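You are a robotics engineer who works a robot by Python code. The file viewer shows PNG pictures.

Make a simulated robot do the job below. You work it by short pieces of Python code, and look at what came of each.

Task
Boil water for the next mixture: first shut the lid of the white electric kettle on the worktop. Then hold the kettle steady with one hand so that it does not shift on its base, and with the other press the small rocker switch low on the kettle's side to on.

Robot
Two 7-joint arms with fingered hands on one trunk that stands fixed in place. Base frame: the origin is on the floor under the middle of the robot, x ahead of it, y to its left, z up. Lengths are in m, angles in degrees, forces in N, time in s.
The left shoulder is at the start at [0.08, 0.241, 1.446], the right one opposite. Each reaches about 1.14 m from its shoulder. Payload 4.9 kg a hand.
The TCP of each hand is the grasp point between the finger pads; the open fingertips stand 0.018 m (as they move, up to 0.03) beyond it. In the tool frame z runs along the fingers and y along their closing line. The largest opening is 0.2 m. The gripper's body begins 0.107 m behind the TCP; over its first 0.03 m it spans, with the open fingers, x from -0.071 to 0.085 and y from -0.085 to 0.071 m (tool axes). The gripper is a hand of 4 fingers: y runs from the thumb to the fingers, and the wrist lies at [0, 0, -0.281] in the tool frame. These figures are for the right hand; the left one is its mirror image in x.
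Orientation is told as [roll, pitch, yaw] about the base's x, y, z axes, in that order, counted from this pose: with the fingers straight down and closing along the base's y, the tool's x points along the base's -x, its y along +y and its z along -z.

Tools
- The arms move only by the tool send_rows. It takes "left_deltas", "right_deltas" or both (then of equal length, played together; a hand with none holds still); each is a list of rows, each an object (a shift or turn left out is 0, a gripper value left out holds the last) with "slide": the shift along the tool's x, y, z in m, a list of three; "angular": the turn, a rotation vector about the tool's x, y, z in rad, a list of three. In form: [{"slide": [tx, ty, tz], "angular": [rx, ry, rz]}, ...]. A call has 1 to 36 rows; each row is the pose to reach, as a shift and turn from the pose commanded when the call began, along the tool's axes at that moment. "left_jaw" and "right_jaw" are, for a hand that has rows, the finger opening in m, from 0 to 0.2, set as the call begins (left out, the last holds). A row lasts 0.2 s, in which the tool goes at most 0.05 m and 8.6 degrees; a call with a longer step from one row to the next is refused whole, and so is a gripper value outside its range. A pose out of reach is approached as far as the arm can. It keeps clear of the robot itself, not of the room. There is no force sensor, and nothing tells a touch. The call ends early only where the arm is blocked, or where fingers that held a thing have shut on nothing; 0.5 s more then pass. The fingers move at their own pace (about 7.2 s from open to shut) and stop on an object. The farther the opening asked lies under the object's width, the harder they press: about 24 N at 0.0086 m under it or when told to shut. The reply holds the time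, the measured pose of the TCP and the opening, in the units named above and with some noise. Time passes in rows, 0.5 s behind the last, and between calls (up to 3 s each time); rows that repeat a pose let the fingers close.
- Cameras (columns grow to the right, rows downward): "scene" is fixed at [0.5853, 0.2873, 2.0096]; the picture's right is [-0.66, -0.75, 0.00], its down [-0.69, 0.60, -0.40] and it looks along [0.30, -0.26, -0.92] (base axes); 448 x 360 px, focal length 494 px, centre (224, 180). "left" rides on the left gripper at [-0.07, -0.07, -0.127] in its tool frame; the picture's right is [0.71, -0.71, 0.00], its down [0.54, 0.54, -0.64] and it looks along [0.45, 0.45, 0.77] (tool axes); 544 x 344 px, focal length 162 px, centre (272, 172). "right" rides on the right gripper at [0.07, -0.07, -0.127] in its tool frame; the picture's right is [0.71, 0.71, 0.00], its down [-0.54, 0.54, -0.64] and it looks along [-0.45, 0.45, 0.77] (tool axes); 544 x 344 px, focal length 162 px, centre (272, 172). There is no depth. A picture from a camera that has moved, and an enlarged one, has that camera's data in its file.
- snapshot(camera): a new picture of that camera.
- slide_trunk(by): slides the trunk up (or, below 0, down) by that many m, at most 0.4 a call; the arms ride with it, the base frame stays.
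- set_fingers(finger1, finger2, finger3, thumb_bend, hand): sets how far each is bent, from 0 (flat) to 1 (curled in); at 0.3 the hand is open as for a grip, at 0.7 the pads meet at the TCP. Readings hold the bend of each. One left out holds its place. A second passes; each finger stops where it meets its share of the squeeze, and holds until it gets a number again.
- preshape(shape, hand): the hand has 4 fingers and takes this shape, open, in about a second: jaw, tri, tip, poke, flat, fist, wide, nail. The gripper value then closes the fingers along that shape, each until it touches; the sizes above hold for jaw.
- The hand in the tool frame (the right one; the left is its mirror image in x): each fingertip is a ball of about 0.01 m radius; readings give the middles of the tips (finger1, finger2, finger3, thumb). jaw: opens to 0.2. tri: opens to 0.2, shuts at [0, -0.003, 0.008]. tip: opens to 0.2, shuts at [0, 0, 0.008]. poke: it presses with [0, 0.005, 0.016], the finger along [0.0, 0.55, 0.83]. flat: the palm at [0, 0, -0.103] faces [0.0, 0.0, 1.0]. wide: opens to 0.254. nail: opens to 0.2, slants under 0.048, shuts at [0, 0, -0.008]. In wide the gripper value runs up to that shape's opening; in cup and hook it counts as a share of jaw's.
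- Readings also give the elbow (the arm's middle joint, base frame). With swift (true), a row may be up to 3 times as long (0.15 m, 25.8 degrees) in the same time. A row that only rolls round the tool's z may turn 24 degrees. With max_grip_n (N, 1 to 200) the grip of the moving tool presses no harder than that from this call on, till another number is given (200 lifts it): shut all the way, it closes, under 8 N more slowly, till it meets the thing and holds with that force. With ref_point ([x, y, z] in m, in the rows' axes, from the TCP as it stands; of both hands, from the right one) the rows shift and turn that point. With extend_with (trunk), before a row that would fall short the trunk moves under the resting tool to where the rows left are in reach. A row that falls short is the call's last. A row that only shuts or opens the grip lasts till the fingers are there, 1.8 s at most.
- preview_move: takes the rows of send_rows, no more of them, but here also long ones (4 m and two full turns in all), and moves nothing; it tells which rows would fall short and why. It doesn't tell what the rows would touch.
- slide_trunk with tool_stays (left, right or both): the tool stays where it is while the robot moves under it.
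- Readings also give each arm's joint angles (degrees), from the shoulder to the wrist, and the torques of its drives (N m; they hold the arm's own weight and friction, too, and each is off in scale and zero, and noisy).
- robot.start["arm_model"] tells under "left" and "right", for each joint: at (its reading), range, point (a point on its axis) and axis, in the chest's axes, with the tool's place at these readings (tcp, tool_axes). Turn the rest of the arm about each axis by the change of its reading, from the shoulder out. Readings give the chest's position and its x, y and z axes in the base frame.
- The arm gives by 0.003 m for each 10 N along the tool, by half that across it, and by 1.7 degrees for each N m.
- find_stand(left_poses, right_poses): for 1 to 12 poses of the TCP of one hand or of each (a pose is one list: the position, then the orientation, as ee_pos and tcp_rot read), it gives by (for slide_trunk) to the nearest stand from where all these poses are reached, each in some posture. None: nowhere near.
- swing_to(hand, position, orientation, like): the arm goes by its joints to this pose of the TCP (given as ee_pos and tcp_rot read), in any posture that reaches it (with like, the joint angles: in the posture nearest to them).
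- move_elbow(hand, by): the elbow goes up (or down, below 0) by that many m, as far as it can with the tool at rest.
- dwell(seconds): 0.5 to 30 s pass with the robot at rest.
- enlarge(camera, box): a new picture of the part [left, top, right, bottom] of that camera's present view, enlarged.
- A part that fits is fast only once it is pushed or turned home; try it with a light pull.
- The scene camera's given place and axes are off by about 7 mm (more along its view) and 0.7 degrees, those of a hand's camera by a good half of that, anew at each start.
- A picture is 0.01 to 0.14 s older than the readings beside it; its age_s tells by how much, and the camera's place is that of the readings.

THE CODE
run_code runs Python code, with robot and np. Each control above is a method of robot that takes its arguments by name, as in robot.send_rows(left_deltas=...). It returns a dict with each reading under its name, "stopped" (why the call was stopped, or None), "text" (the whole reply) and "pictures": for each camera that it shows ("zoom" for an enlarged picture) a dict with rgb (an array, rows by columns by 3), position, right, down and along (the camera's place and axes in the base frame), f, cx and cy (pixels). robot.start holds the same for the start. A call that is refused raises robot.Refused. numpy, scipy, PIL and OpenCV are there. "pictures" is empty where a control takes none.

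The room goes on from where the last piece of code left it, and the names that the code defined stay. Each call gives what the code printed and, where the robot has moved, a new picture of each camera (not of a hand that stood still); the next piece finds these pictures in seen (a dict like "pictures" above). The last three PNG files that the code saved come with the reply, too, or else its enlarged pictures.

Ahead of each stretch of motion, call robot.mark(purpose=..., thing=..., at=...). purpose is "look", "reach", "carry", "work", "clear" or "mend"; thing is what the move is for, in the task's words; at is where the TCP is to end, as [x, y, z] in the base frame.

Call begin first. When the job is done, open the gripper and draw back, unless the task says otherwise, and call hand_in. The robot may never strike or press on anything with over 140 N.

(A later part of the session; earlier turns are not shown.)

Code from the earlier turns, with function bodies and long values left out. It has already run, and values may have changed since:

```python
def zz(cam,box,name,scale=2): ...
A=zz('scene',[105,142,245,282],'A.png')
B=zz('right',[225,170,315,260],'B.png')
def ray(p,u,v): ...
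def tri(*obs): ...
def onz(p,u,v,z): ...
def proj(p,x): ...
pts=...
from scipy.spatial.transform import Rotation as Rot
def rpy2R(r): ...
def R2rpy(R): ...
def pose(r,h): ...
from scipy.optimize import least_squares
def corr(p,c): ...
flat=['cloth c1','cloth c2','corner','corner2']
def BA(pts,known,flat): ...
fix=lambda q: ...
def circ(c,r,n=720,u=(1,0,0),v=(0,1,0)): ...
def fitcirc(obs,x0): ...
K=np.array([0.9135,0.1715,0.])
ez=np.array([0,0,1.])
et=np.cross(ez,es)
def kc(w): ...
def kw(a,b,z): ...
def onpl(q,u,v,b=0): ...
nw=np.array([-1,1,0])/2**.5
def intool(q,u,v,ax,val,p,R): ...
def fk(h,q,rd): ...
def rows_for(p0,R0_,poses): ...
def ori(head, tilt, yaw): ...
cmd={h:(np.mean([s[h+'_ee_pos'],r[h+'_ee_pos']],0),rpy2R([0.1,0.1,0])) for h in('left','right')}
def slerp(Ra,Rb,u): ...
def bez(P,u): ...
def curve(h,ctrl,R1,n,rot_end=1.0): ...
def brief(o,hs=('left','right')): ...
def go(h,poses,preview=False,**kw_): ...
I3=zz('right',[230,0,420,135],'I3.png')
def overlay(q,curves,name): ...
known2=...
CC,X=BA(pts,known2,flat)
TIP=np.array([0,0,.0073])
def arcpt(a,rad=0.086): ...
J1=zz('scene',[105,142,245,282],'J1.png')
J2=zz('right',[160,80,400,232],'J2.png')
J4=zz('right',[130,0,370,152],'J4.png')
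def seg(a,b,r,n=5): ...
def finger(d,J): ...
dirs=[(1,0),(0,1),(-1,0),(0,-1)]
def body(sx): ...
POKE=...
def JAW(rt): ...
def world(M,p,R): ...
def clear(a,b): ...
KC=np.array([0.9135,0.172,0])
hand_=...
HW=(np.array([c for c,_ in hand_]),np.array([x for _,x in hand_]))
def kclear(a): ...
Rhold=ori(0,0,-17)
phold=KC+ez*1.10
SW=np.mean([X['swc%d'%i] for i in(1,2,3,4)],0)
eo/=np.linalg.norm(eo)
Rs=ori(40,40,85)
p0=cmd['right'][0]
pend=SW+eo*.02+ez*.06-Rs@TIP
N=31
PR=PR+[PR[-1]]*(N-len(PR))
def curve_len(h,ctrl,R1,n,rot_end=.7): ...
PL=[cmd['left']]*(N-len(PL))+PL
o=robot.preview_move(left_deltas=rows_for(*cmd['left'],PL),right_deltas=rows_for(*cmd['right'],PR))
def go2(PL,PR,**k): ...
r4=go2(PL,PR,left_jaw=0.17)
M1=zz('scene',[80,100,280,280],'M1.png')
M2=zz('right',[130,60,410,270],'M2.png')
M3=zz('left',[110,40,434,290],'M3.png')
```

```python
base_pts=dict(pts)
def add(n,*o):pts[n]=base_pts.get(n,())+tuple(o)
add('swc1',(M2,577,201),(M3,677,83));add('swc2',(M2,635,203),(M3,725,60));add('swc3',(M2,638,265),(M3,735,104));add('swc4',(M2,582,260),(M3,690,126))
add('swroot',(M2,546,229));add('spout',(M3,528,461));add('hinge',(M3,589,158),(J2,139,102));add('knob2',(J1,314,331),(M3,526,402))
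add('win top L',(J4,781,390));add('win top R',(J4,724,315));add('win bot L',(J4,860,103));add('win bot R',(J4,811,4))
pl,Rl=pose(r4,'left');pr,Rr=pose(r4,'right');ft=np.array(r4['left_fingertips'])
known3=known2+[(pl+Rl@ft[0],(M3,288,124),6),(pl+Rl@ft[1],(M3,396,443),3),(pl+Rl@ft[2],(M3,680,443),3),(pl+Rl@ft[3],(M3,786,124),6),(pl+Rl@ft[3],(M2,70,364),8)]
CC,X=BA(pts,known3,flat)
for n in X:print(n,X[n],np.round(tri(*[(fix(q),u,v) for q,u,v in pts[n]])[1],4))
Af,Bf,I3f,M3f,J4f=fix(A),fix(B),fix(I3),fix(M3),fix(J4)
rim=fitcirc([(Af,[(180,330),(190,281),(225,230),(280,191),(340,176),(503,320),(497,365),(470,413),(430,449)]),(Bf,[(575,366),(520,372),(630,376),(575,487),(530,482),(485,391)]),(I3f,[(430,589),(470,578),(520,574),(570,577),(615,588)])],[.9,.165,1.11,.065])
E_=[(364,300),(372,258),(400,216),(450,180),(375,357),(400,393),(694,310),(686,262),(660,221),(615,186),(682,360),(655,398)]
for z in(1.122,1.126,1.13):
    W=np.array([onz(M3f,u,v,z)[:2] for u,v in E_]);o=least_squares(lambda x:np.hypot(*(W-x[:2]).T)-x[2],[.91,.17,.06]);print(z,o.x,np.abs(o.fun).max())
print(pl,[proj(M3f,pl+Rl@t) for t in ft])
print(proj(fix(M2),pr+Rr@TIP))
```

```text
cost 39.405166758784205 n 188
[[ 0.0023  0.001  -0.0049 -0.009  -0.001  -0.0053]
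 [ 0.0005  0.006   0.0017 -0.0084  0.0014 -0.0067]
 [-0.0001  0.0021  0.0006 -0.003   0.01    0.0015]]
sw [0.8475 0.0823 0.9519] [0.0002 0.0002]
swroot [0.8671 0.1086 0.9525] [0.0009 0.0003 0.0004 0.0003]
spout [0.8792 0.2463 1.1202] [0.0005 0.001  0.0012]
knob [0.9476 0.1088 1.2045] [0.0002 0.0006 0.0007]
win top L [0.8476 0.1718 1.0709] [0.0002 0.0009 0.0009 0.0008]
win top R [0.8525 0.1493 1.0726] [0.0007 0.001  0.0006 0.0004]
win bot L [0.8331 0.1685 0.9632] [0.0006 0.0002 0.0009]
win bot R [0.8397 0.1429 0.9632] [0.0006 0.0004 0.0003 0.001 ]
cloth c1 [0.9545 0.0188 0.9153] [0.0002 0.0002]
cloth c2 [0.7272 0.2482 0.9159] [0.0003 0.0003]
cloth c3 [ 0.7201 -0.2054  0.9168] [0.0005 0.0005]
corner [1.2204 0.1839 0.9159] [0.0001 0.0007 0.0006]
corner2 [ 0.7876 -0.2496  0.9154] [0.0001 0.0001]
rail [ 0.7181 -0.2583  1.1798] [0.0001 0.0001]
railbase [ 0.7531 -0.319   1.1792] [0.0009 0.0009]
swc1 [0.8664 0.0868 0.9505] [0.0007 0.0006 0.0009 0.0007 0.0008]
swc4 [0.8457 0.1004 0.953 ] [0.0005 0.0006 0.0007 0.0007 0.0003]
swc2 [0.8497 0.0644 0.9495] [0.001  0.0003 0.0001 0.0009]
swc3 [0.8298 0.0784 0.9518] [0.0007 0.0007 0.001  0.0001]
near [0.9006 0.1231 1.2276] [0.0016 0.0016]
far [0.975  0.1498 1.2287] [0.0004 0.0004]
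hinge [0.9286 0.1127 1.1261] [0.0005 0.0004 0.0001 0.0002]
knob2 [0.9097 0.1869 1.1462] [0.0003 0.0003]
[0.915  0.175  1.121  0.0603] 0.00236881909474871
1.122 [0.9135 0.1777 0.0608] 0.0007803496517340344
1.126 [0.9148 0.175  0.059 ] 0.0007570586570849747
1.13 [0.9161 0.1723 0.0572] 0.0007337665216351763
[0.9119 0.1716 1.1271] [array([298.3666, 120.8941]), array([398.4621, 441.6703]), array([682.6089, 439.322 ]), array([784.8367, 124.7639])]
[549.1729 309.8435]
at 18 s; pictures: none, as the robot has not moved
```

```python
ph=cmd['left'][0]+[.0025,.003,-.028]
robot.mark(purpose='reach',thing='kettle',at=ph.tolist())
r5=go('left',curve('left',[ph],Rhold,5),left_jaw=0.145)
robot.mark(purpose='work',thing='kettle (hold it steady)',at=ph.tolist())
r6=go('left',[(ph,Rhold)],left_jaw=0.0,max_grip_n=14)
print(r6['left_bend'])
N1=zz('scene',[80,100,280,280],'N1.png');N1['cam']='scene'
N2=zz('right',[130,60,410,270],'N2.png');N2['cam']='right'
N3=zz('left',[110,40,434,290],'N3.png');N3['cam']='left'
```

```text
t 19.9 stopped None chest [0.0092, -0.0017, 1.4466]
  left ee_pos [0.9153, 0.1745, 1.0985]
  left tcp_rot [0.2, -0.2, -16.8]
  left grip_width 0.1447
  left fingertips [[-0.0817, -0.0004, 0.0078], [0.0002, 0.0826, 0.0077], [0.0822, 0.0002, 0.0083], [0.0005, -0.0816, 0.0079]]
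  left joint angles [-25.5, 85.8, 91.0, 43.5, -87.7, -85.8, 55.0]
  left joint torques [0.93, 29.83, -9.84, 0.41, -0.08, -0.16, -0.19]
  left elbow [0.5005, 0.0874, 1.4137]
  err [-0.0007 -0.0005  0.0015] rot [ 0.1332 -0.2495  0.2003] elbow-wall 0.46756742033225546
t 21.7 stopped None chest [0.0092, -0.0018, 1.4466]
  left ee_pos [0.9154, 0.174, 1.0982]
  left tcp_rot [0.1, -0.2, -16.9]
  left grip_width 0.1168
  left fingertips [[-0.0678, 0.0004, 0.0072], [0.0004, 0.0659, 0.008], [0.0677, 0.0, 0.0073], [0.0, -0.0688, 0.0077]]
  left joint angles [-25.4, 85.8, 91.1, 43.5, -87.7, -85.8, 55.0]
  left joint torques [1.49, 31.22, -9.3, 0.36, 0.08, -0.22, -0.2]
  left elbow [0.5005, 0.0874, 1.4137]
  err [-0.0006 -0.001   0.0012] rot [ 0.0373 -0.2205  0.1002] elbow-wall 0.46756742033225546
[0.47, 0.48, 0.47, 0.46]
at 22 s; pictures: scene, left, N1.png, N2.png, N3.png
```

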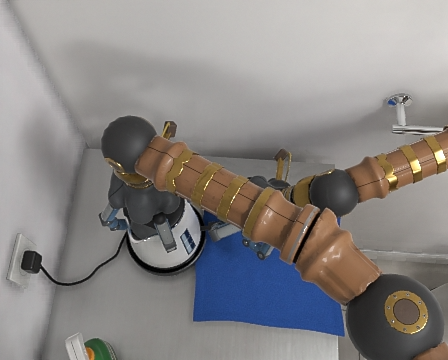

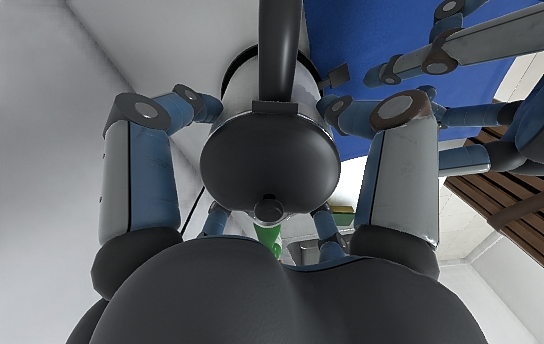

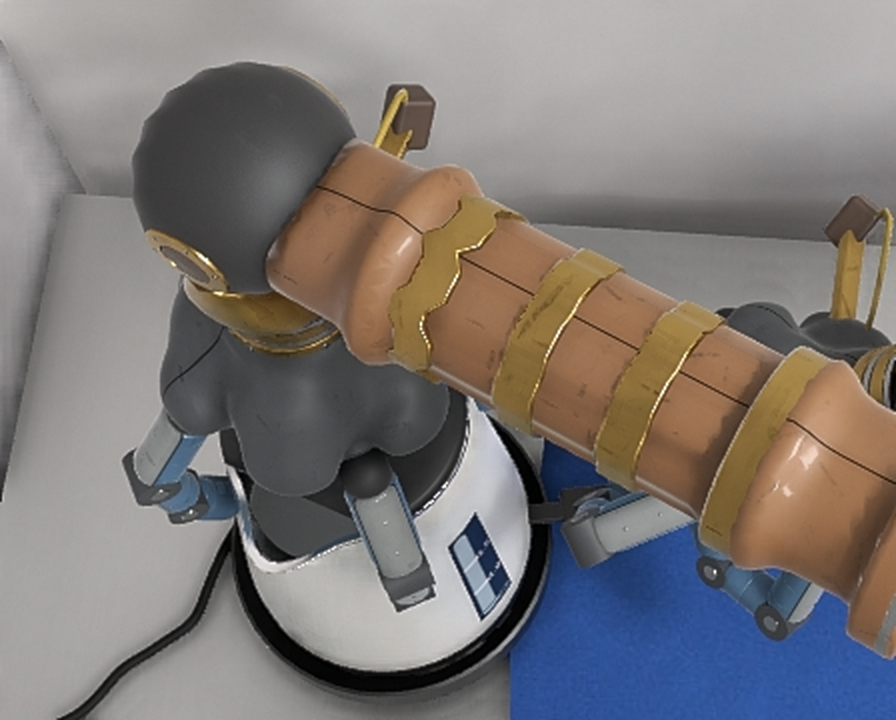

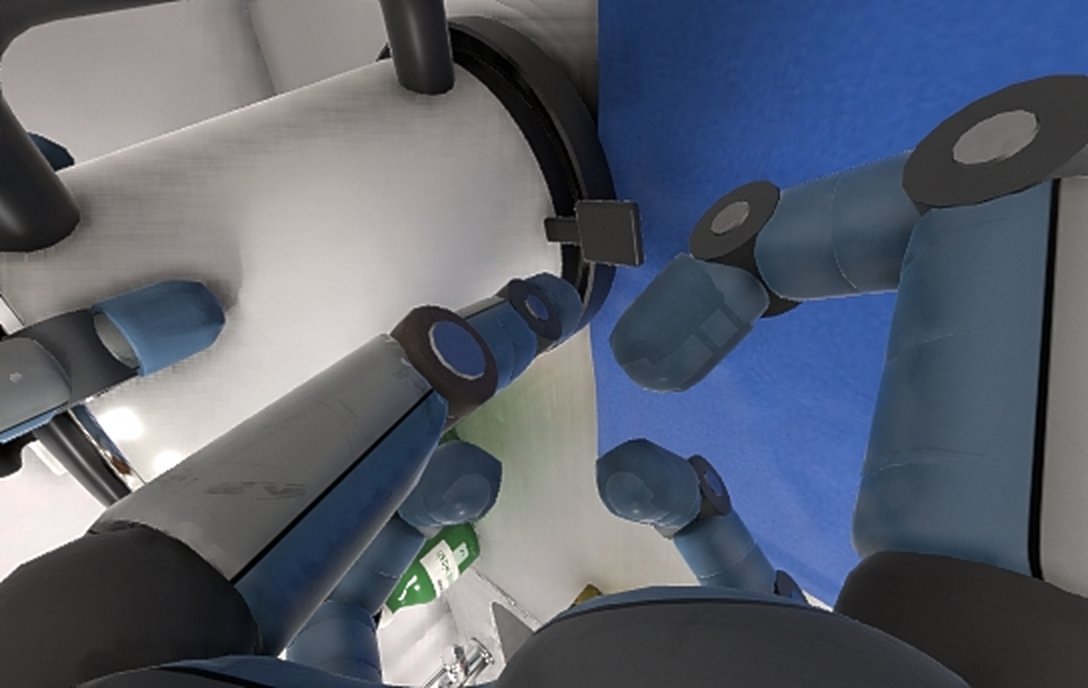

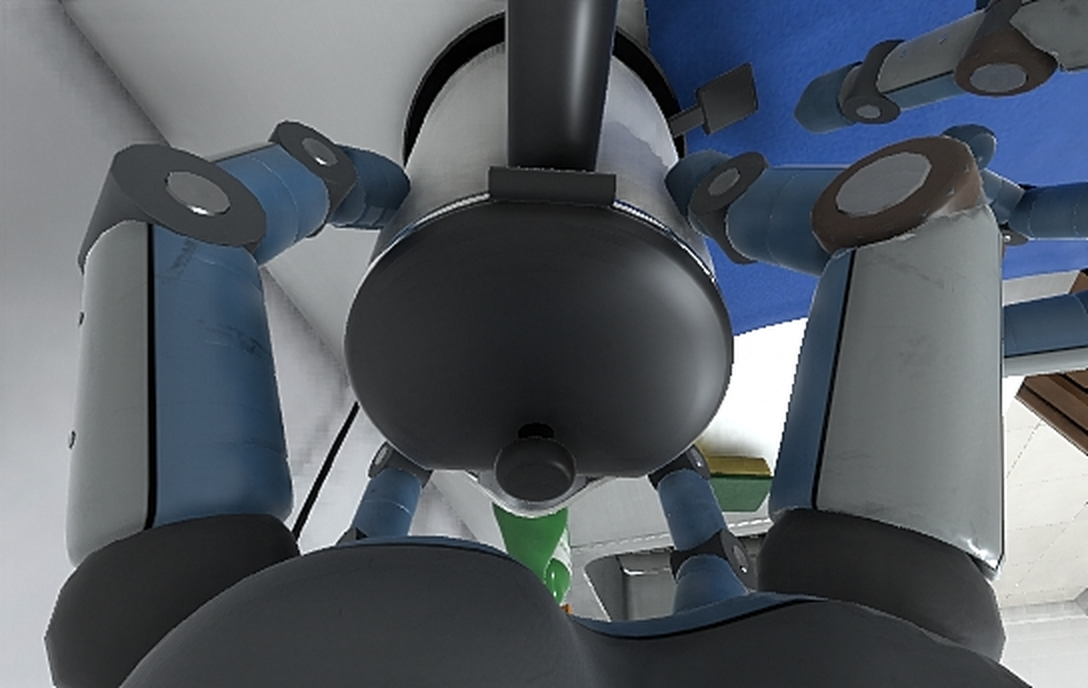

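```python
SW=np.mean([X['swc%d'%i] for i in(1,2,3,4)],0);print(SW)
off=np.array([0,-.001,0])
def swp(dz):return SW+eo*.001+ez*(.01+dz)-Rs@TIP+off
P=curve_len('right',[swp(.03),swp(.012),swp(-.005)],Rs,10)
robot.mark(purpose='work',thing='rocker switch',at=P[-1][0].tolist())
r7=go('right',P)
print(r7['left_grip_width'],r7['left_fingertips'])
Q1=zz('scene',[80,100,280,280],'Q1.png');Q1['cam']='scene'
Q2=zz('right',[215,110,335,200],'Q2.png');Q2['cam']='right'
Q3=zz('left',[290,40,390,115],'Q3.png');Q3['cam']='left'
```

```text
[0.8479 0.0825 0.9512]
t 24.1 stopped None chest [0.0093, -0.0016, 1.4466]
  right ee_pos [0.8434, 0.0797, 0.9618]
  right tcp_rot [-30.7, -26.8, 92.5]
  right grip_width 0.0
  right fingertips [[0.034, 0.0002, -0.0389], [-0.0002, 0.0342, -0.0387], [-0.0342, -0.0003, -0.0396], [0.0002, 0.0001, 0.0079]]
  right joint angles [22.7, 74.7, -106.4, 82.5, 50.1, -37.8, -95.1]
  right joint torques [-0.21, 33.29, 16.64, 0.61, -0.63, 1.52, 0.31]
  right elbow [0.4925, -0.3681, 1.318]
  err [-0.0003  0.002  -0.    ] rot [-0.2331 -0.0263 -0.0544] elbow-wall 0.15113713575127546
0.1168 [[-0.0678, 0.0004, 0.0072], [0.0004, 0.0659, 0.008], [0.0677, 0.0, 0.0073], [0.0, -0.0688, 0.0077]]
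at 24 s; pictures: scene, right, Q1.png, Q2.png, Q3.png
```

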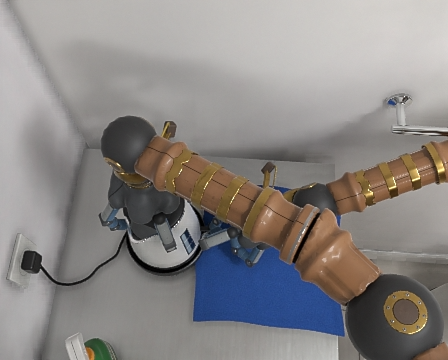

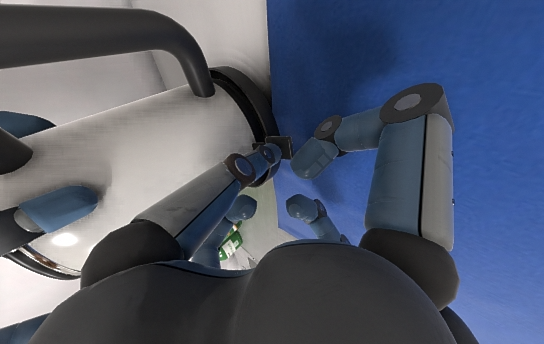

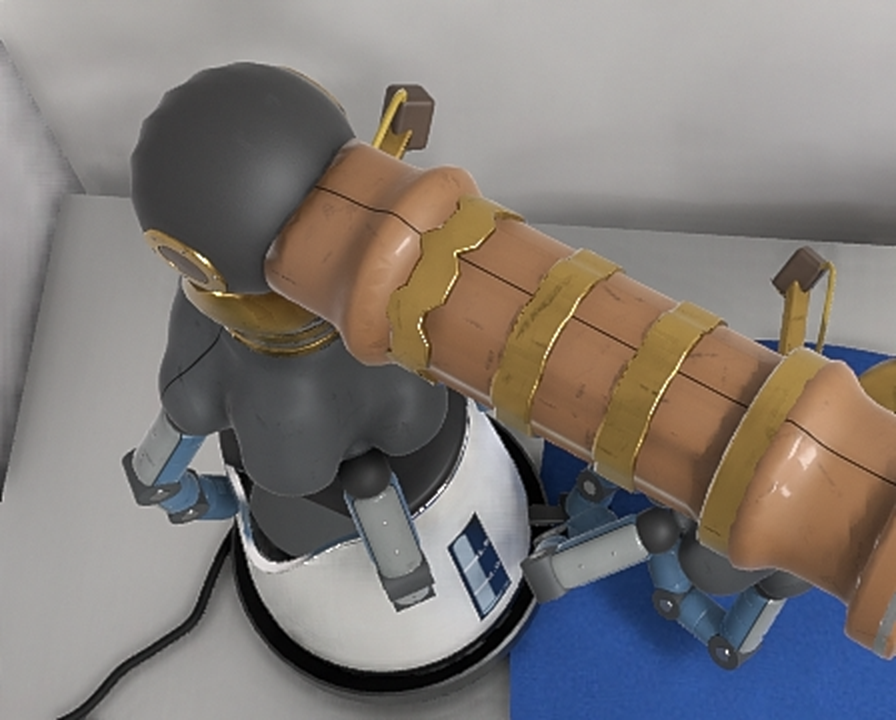

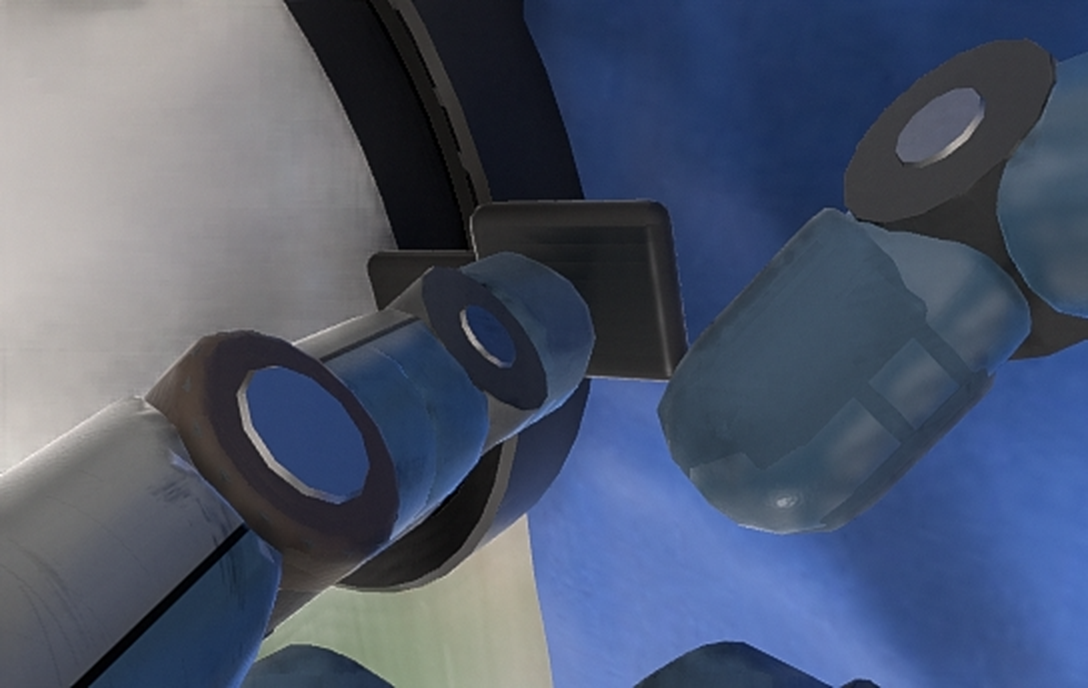

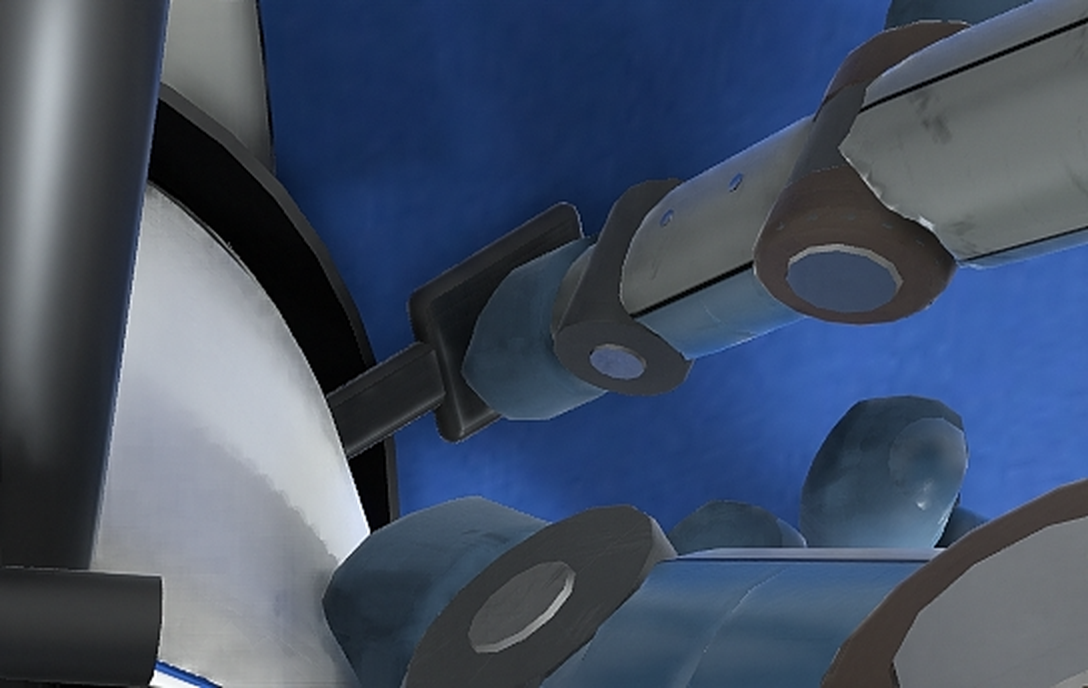

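```python
el=np.cross(ez,eo)
def swmeas(q,u,v,ref):
    o,d=ray(fix(q),u,v);w=o+d*((X[ref]-o)@el)/(d@el);return np.array([(w-X['swroot'])@eo,w[2]])
print('before',tri((fix(N3),750,63),(fix(N2),637,201)))
print('now',tri((fix(Q3),575,201),(fix(Q2),667,201)))
print('before c1',tri((fix(N3),696,89),(fix(N2),577,200)))
print('now c1',tri((fix(Q3),406,295),(fix(Q2),470,202)))
p_,R_=pose(r7,'right');print(p_+R_@TIP)
w=world(POKE,p_,R_);print((w[0][:,2]-w[1]).min(),kclear(w))
```

```text
before (array([0.85  , 0.0653, 0.9468]), [0.00025528378237308833, 0.0002552837823732511])
now (array([0.8497, 0.066 , 0.933 ]), [0.00011552170749671427, 0.00011552170749676862])
before c1 (array([0.8672, 0.0882, 0.9481]), [0.00016388732494573475, 0.0001638873249457851])
now c1 (array([0.8675, 0.0899, 0.9404]), [0.00046702263096994994, 0.0004670226309700019])
[0.847  0.0827 0.9562]
0.9424825562133924 0.013423341437398123
at 24 s; pictures: none, as the robot has not moved
```

```python
tipw=p_+R_@np.array(r7['right_fingertips'][3])
def paddle(ang,hr=-.003):
    h=X['swroot']+eo*hr-ez*.003;Rr=Rot.from_rotvec(el*np.radians(ang)).as_matrix()
    Cn=[X['swc%d'%i] for i in(1,2,3,4,1)];return np.array([h+Rr@(a*(1-u)+b*u-h) for a,b in zip(Cn[:-1],Cn[1:]) for u in np.linspace(0,1,10)])
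for q,n in((Q2,'O2.png'),(Q3,'O3.png')):
    qf=fix(q);d=tipw-qf['position'];d/=np.linalg.norm(d);u=np.cross(d,ez);u/=np.linalg.norm(u)
    overlay(qf,[paddle(0),paddle(15),circ(tipw,.01,30,u,np.cross(d,u))],n)
```

```text
at 24 s; pictures: O2.png, O3.png
```

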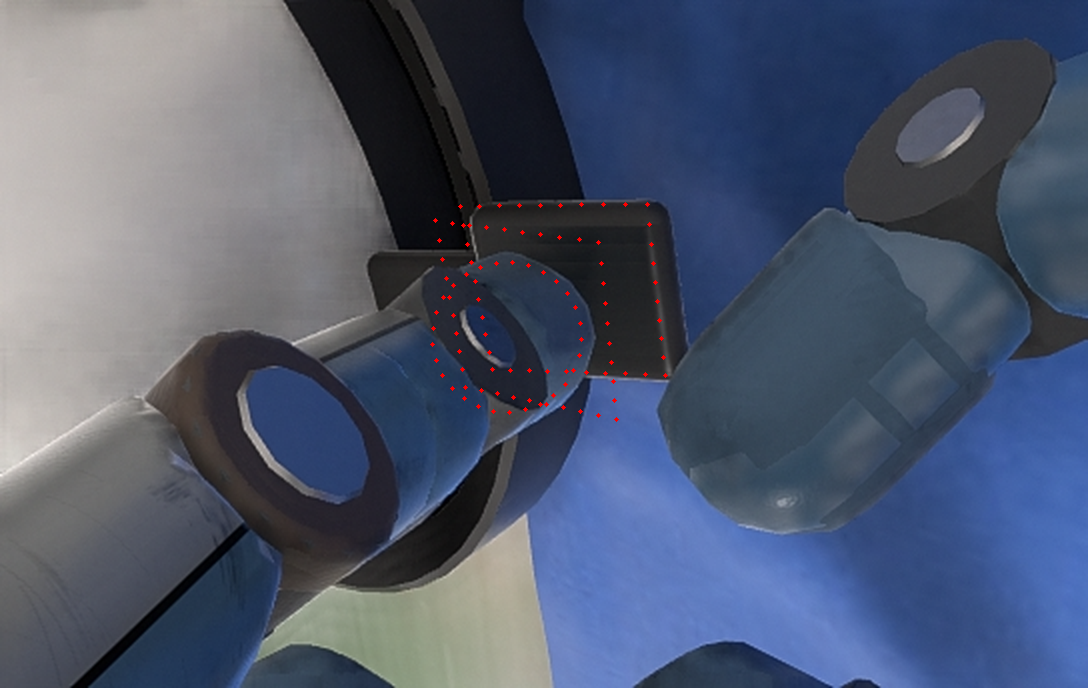

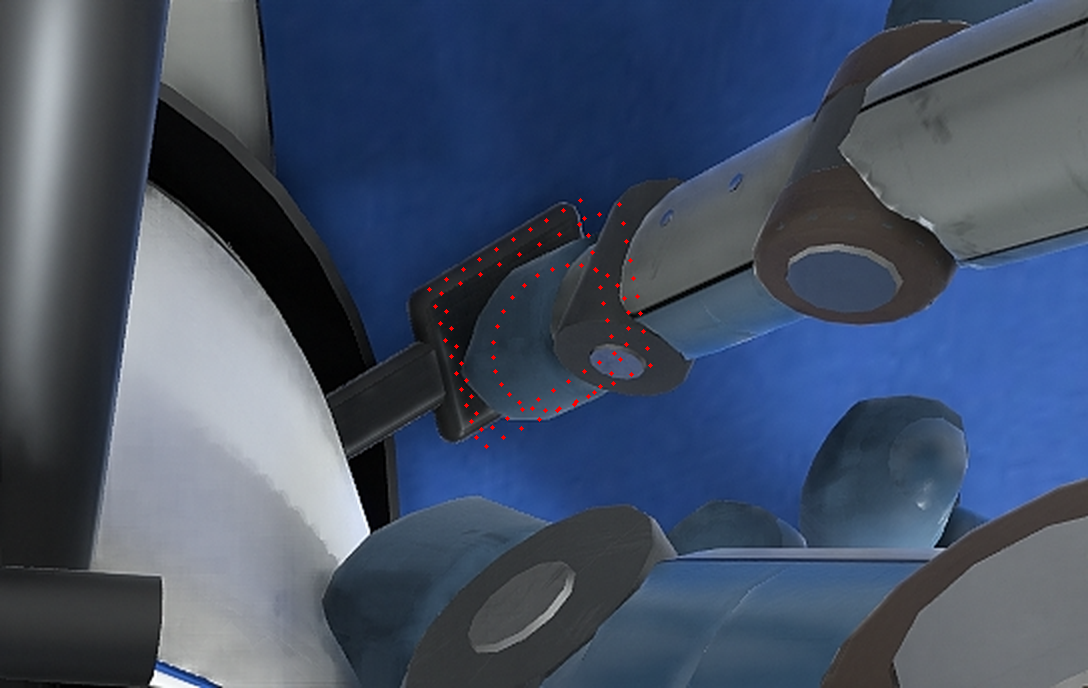

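```python
P=[(swp(d),Rs) for d in(-.007,-.0095,-.011)]
robot.mark(purpose='work',thing='rocker switch',at=P[-1][0].tolist())
r8=go('right',P)
print(r8['left_grip_width'],r8['left_fingertips'])
T2=zz('right',[215,110,335,200],'T2.png');T2['cam']='right'
T3=zz('left',[290,40,390,115],'T3.png');T3['cam']='left'
```

```text
t 25.2 stopped None chest [0.0074, -0.0009, 1.4452]
  right ee_pos [0.8437, 0.0782, 0.9607]
  right tcp_rot [-30.9, -26.9, 92.5]
  right grip_width 0.0
  right fingertips [[0.034, 0.0002, -0.0389], [-0.0002, 0.0342, -0.0387], [-0.0342, -0.0003, -0.0396], [0.0002, 0.0001, 0.0079]]
  right joint angles [22.6, 74.4, -106.5, 82.1, 49.8, -37.4, -95.1]
  right joint torques [-1.17, 30.54, 13.07, -0.48, -0.27, 0.73, 0.3]
  right elbow [0.49, -0.3706, 1.3154]
  err [-0.      0.0005  0.0049] rot [-0.1253 -0.2    -0.1451] elbow-wall 0.15113713575127546
0.1169 [[-0.0678, 0.0004, 0.0072], [0.0004, 0.0659, 0.008], [0.0677, 0.0, 0.0073], [0.0, -0.0688, 0.0077]]
at 25 s; pictures: scene, T2.png, T3.png
```

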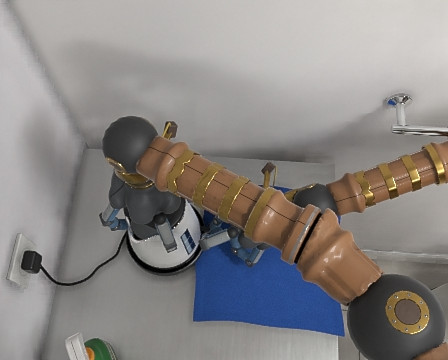

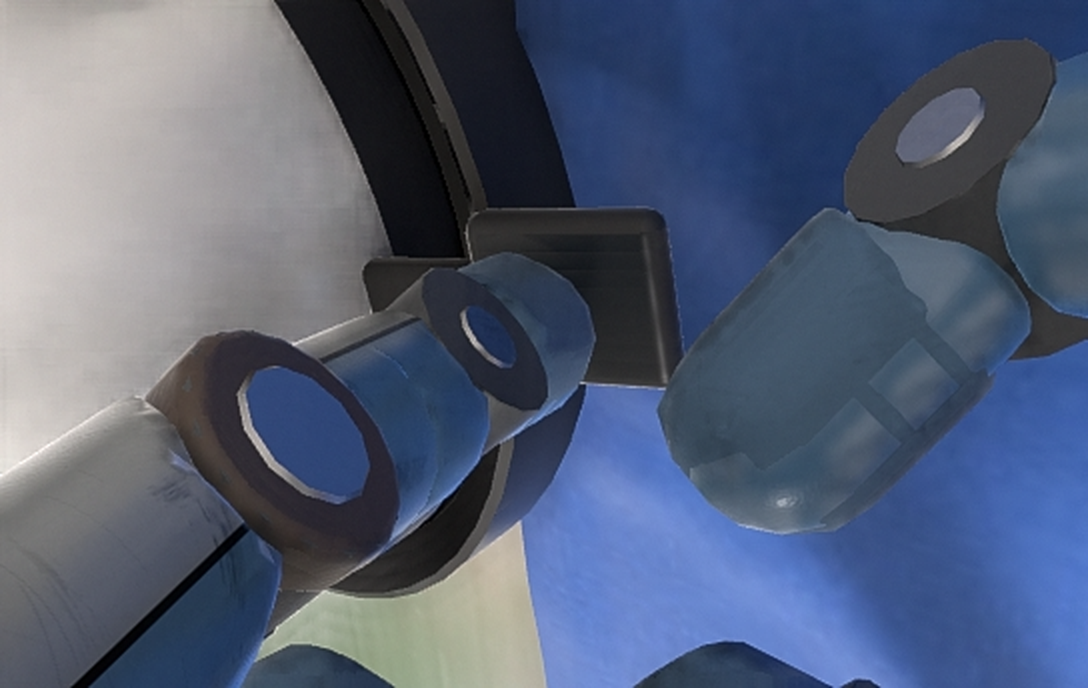

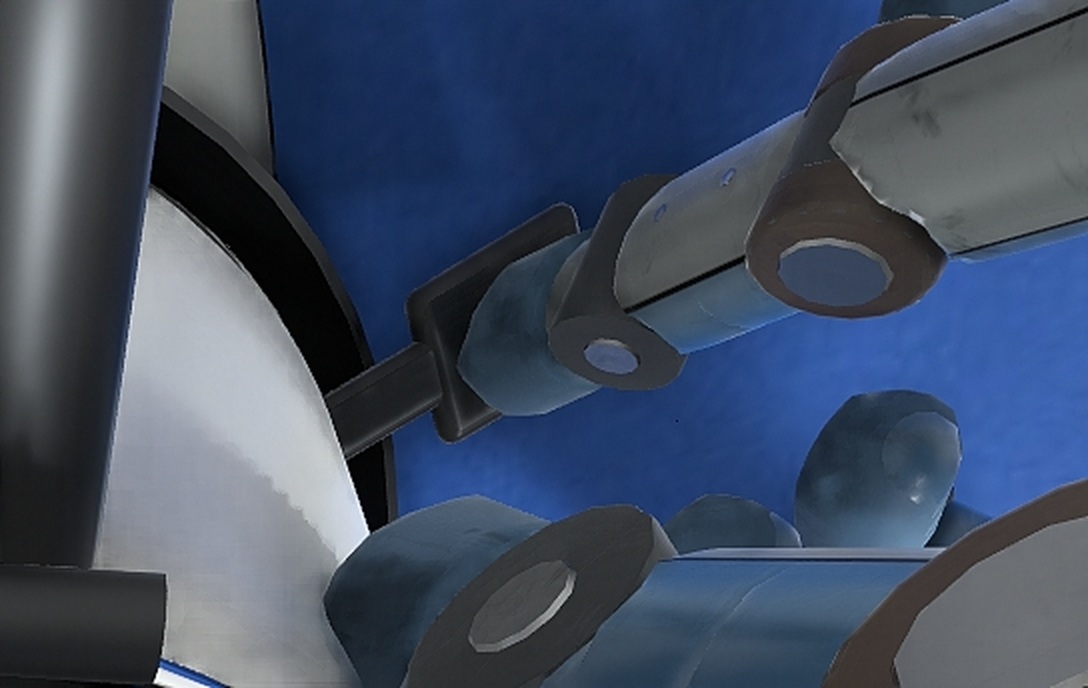

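```python
p0=cmd['right'][0];pe=np.array([.77,.055,1.04])
P=curve_len('right',[p0+ez*.04,p0+ez*.07+eo*.02,pe],Rs,9)
robot.mark(purpose='clear',thing='rocker switch',at=pe.tolist())
r9=go('right',P)
U1=zz('scene',[170,190,245,265],'U1.png');U1['cam']='scene'
U2=zz('right',[200,80,330,180],'U2.png');U2['cam']='right'
U3=zz('left',[290,40,390,115],'U3.png');U3['cam']='left'
```

```text
t 27.4 stopped None chest [0.0093, -0.0014, 1.4451]
  right ee_pos [0.769, 0.0558, 1.0407]
  right tcp_rot [-30.8, -26.8, 92.4]
  right grip_width 0.0
  right fingertips [[0.034, 0.0002, -0.0389], [-0.0002, 0.0342, -0.0387], [-0.0342, -0.0003, -0.0396], [0.0002, 0.0001, 0.0079]]
  right joint angles [31.2, 79.8, -105.0, 102.8, 46.3, -47.5, -86.2]
  right joint torques [-1.08, 30.45, 16.56, 0.69, -0.65, 1.38, 0.26]
  right elbow [0.4726, -0.4338, 1.3573]
  err [-0.001   0.0008  0.0007] rot [-0.2293 -0.1152 -0.1997] elbow-wall 0.1187516451729315
at 27 s; pictures: scene, right, U1.png, U2.png, U3.png
```

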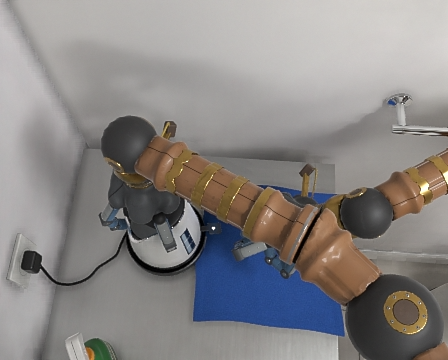

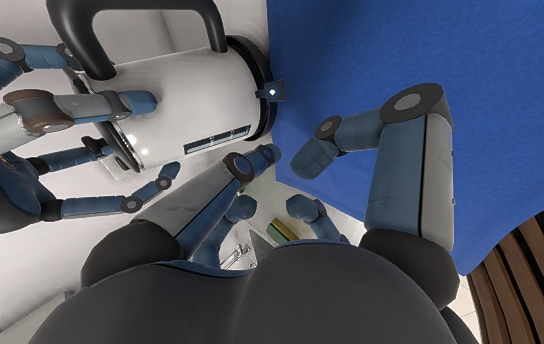

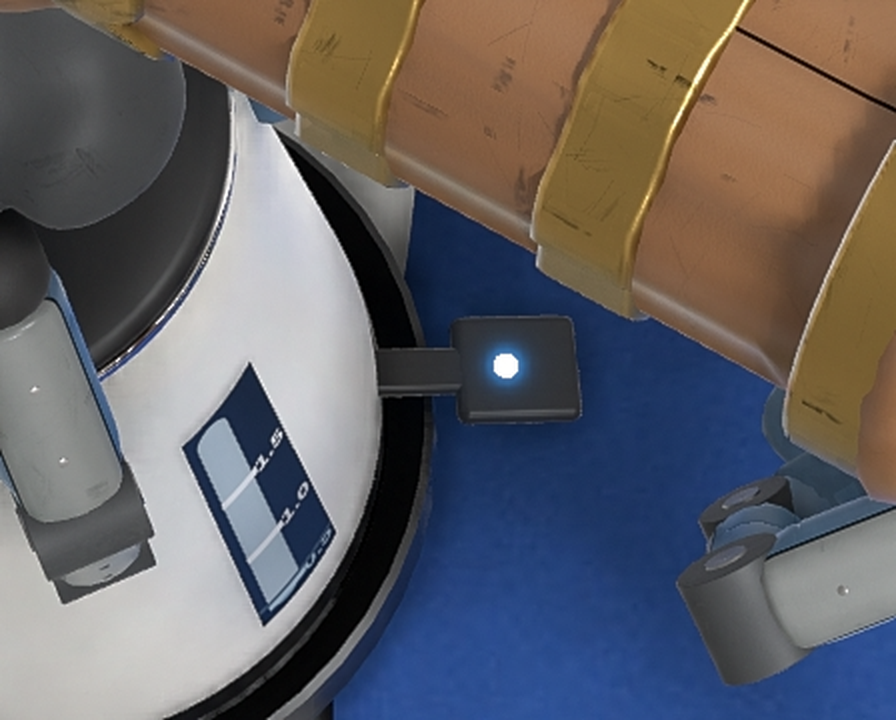

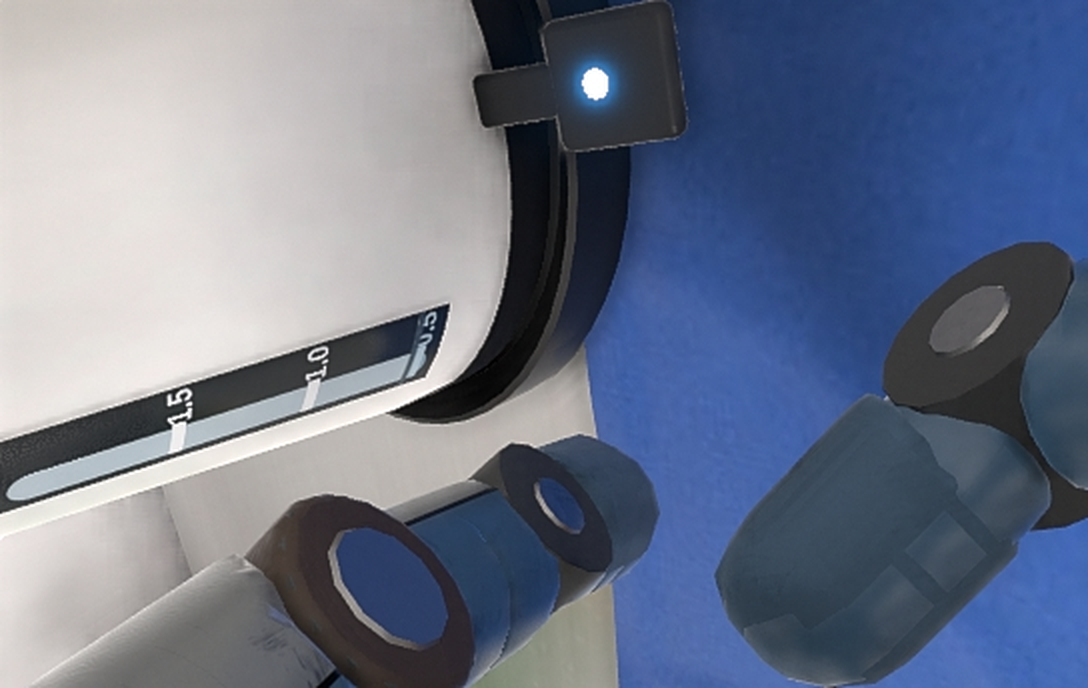

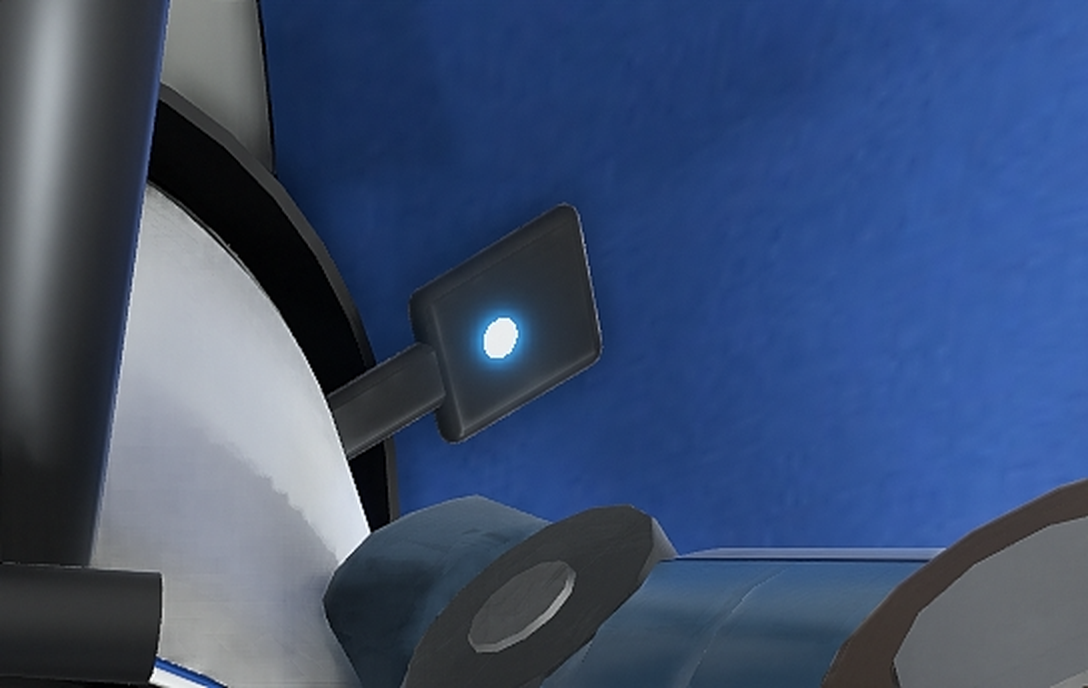

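```python
p0=cmd['left'][0];pe=np.array([.78,.25,1.30])
robot.mark(purpose='clear',thing='kettle',at=pe.tolist())
r10=go('left',[(p0,Rhold)],left_jaw=0.15)
if r10['left_grip_width']>0.142:
    P=curve_len('left',[p0+ez*.10,p0+ez*.17,pe],Rhold,14)
    r11=go('left',P,left_jaw=0.2)
V1=zz('scene',[105,142,245,282],'V1.png')
V2=zz('right',[30,0,330,200],'V2.png')
```

```text
t 29.0 stopped None chest [0.0092, -0.0015, 1.4451]
  left ee_pos [0.9142, 0.1747, 1.0985]
  left tcp_rot [0.2, -0.2, -16.9]
  left grip_width 0.1449
  left fingertips [[-0.0838, 0.0002, 0.0075], [-0.0002, 0.0843, 0.0075], [0.0842, -0.0001, 0.0082], [-0.0004, -0.0834, 0.0081]]
  left joint angles [-25.4, 85.9, 91.0, 43.4, -87.7, -85.8, 55.0]
  left joint torques [0.42, 31.74, -9.35, 0.54, -0.06, -0.17, -0.14]
  left elbow [0.4971, 0.086, 1.4126]
  err [-0.0018 -0.0003  0.0015] rot [ 0.133  -0.2496  0.1003] elbow-wall 0.46898163389462855
t 32.2 stopped None chest [0.0074, -0.0008, 1.4475]
  left ee_pos [0.7772, 0.2497, 1.3017]
  left tcp_rot [0.2, -0.3, -16.9]
  left grip_width 0.1995
  left fingertips [[-0.1102, -0.0002, 0.0084], [0.0, 0.1096, 0.0081], [0.11, 0.0002, 0.0086], [-0.0004, -0.1101, 0.0077]]
  left joint angles [-39.2, 98.8, 82.6, 82.8, -97.4, -97.9, 28.5]
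  left joint torques [0.49, 25.48, -14.58, -1.59, -0.08, -0.23, -0.19]
  left elbow [0.4488, -0.007, 1.5226]
  err [-0.0028 -0.0003  0.0017] rot [ 0.1039 -0.3453  0.1005] elbow-wall 0.4373739607755899
at 32 s; pictures: scene, left, V1.png, V2.png
```

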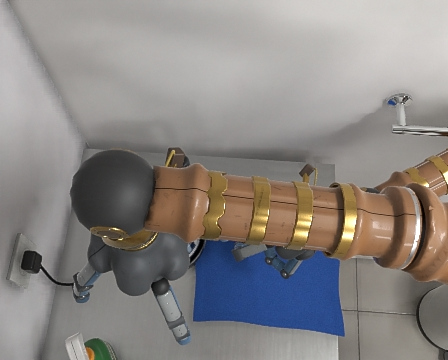

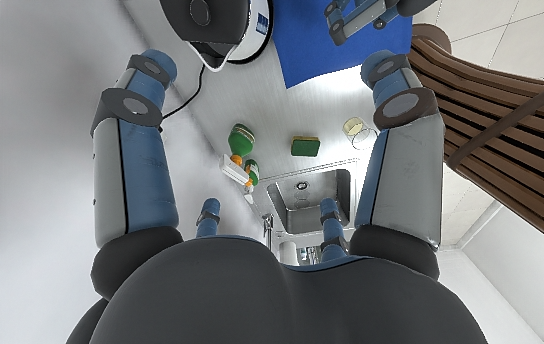

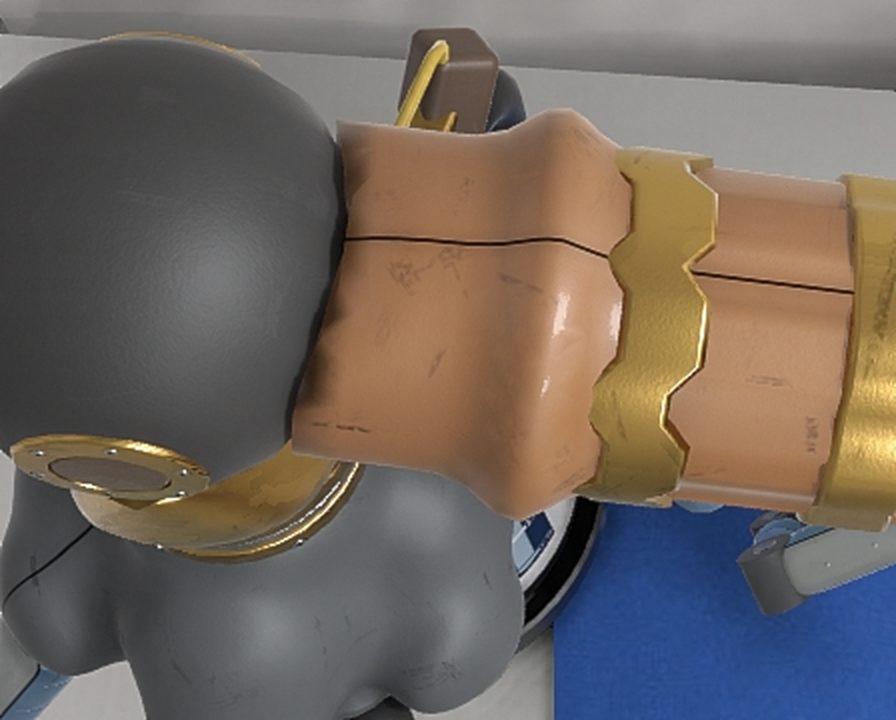

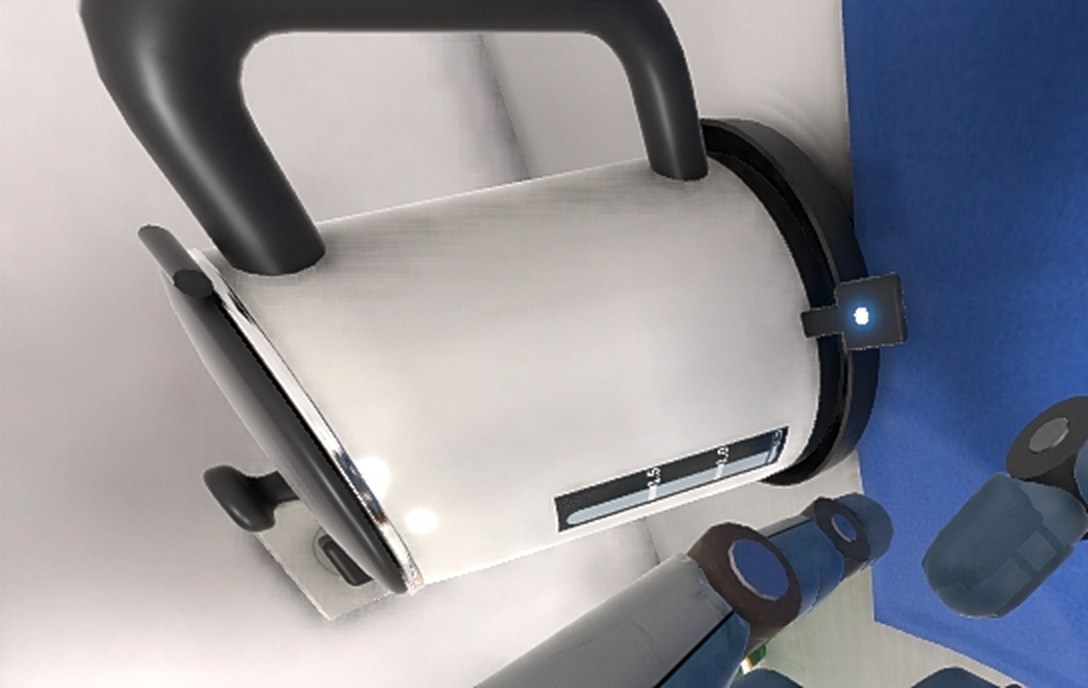

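```python
OP=body(1)+sum([finger(d,[(.055,-.108),(.092,-.058),(.106,-.02),(.11,.01)]) for d in dirs],[])
w=world(OP,*cmd['right']);c=(kclear(w),(w[0][:,2]-w[1]).min()-.918,clear(w,world(JAW(.11),*cmd['left'])));print(c)
if min(c)>.04:
    robot.mark(purpose='clear',thing='rocker switch',at=cmd['right'][0].tolist())
    r12=robot.preshape(shape='jaw',hand='right');print(r12['stopped'],r12['right_grip_width'])
W2=zz('right',[30,0,330,200],'W2.png')
```

```text
(np.float64(0.061294212540480314), np.float64(0.0493424130248854), np.float64(0.11362950837956039))
None 0.1888
at 33 s; pictures: scene, right, W2.png
```

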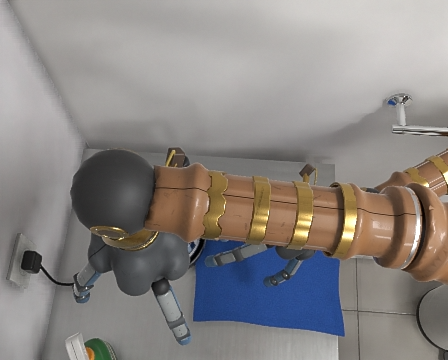

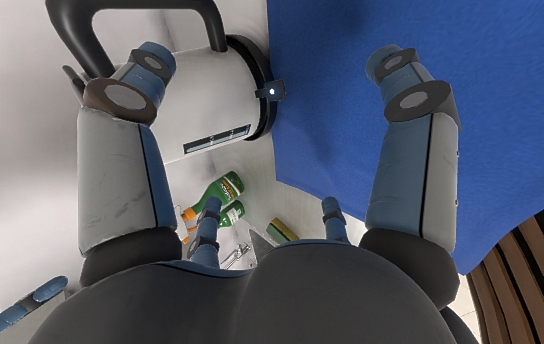

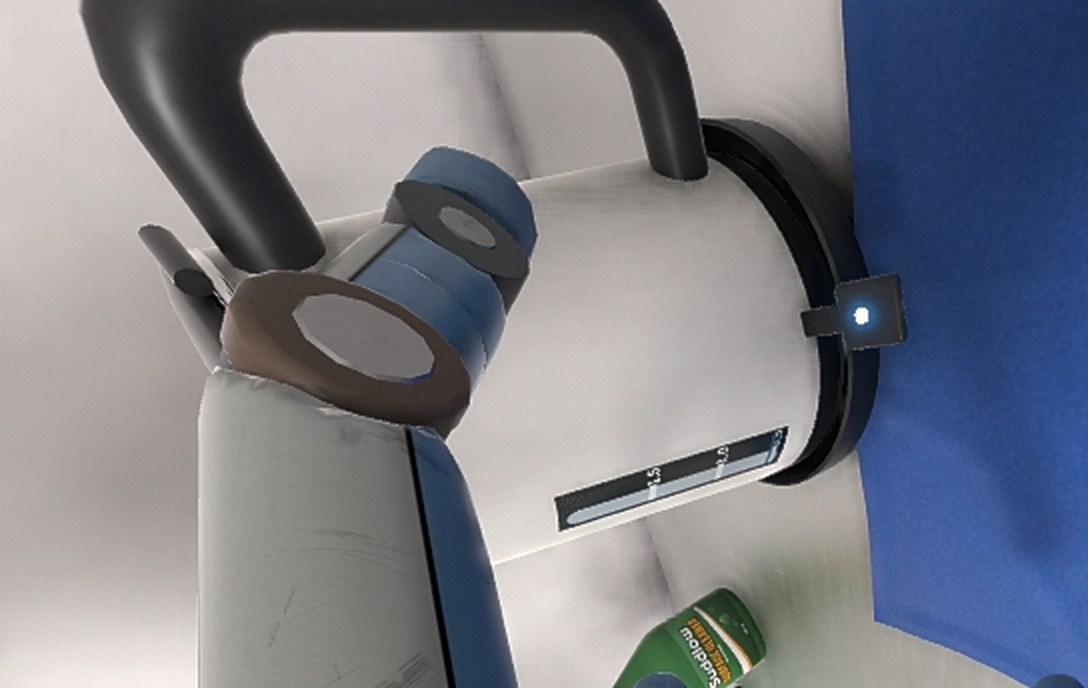

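Request:
hand_in()

```text
Handed in.
```

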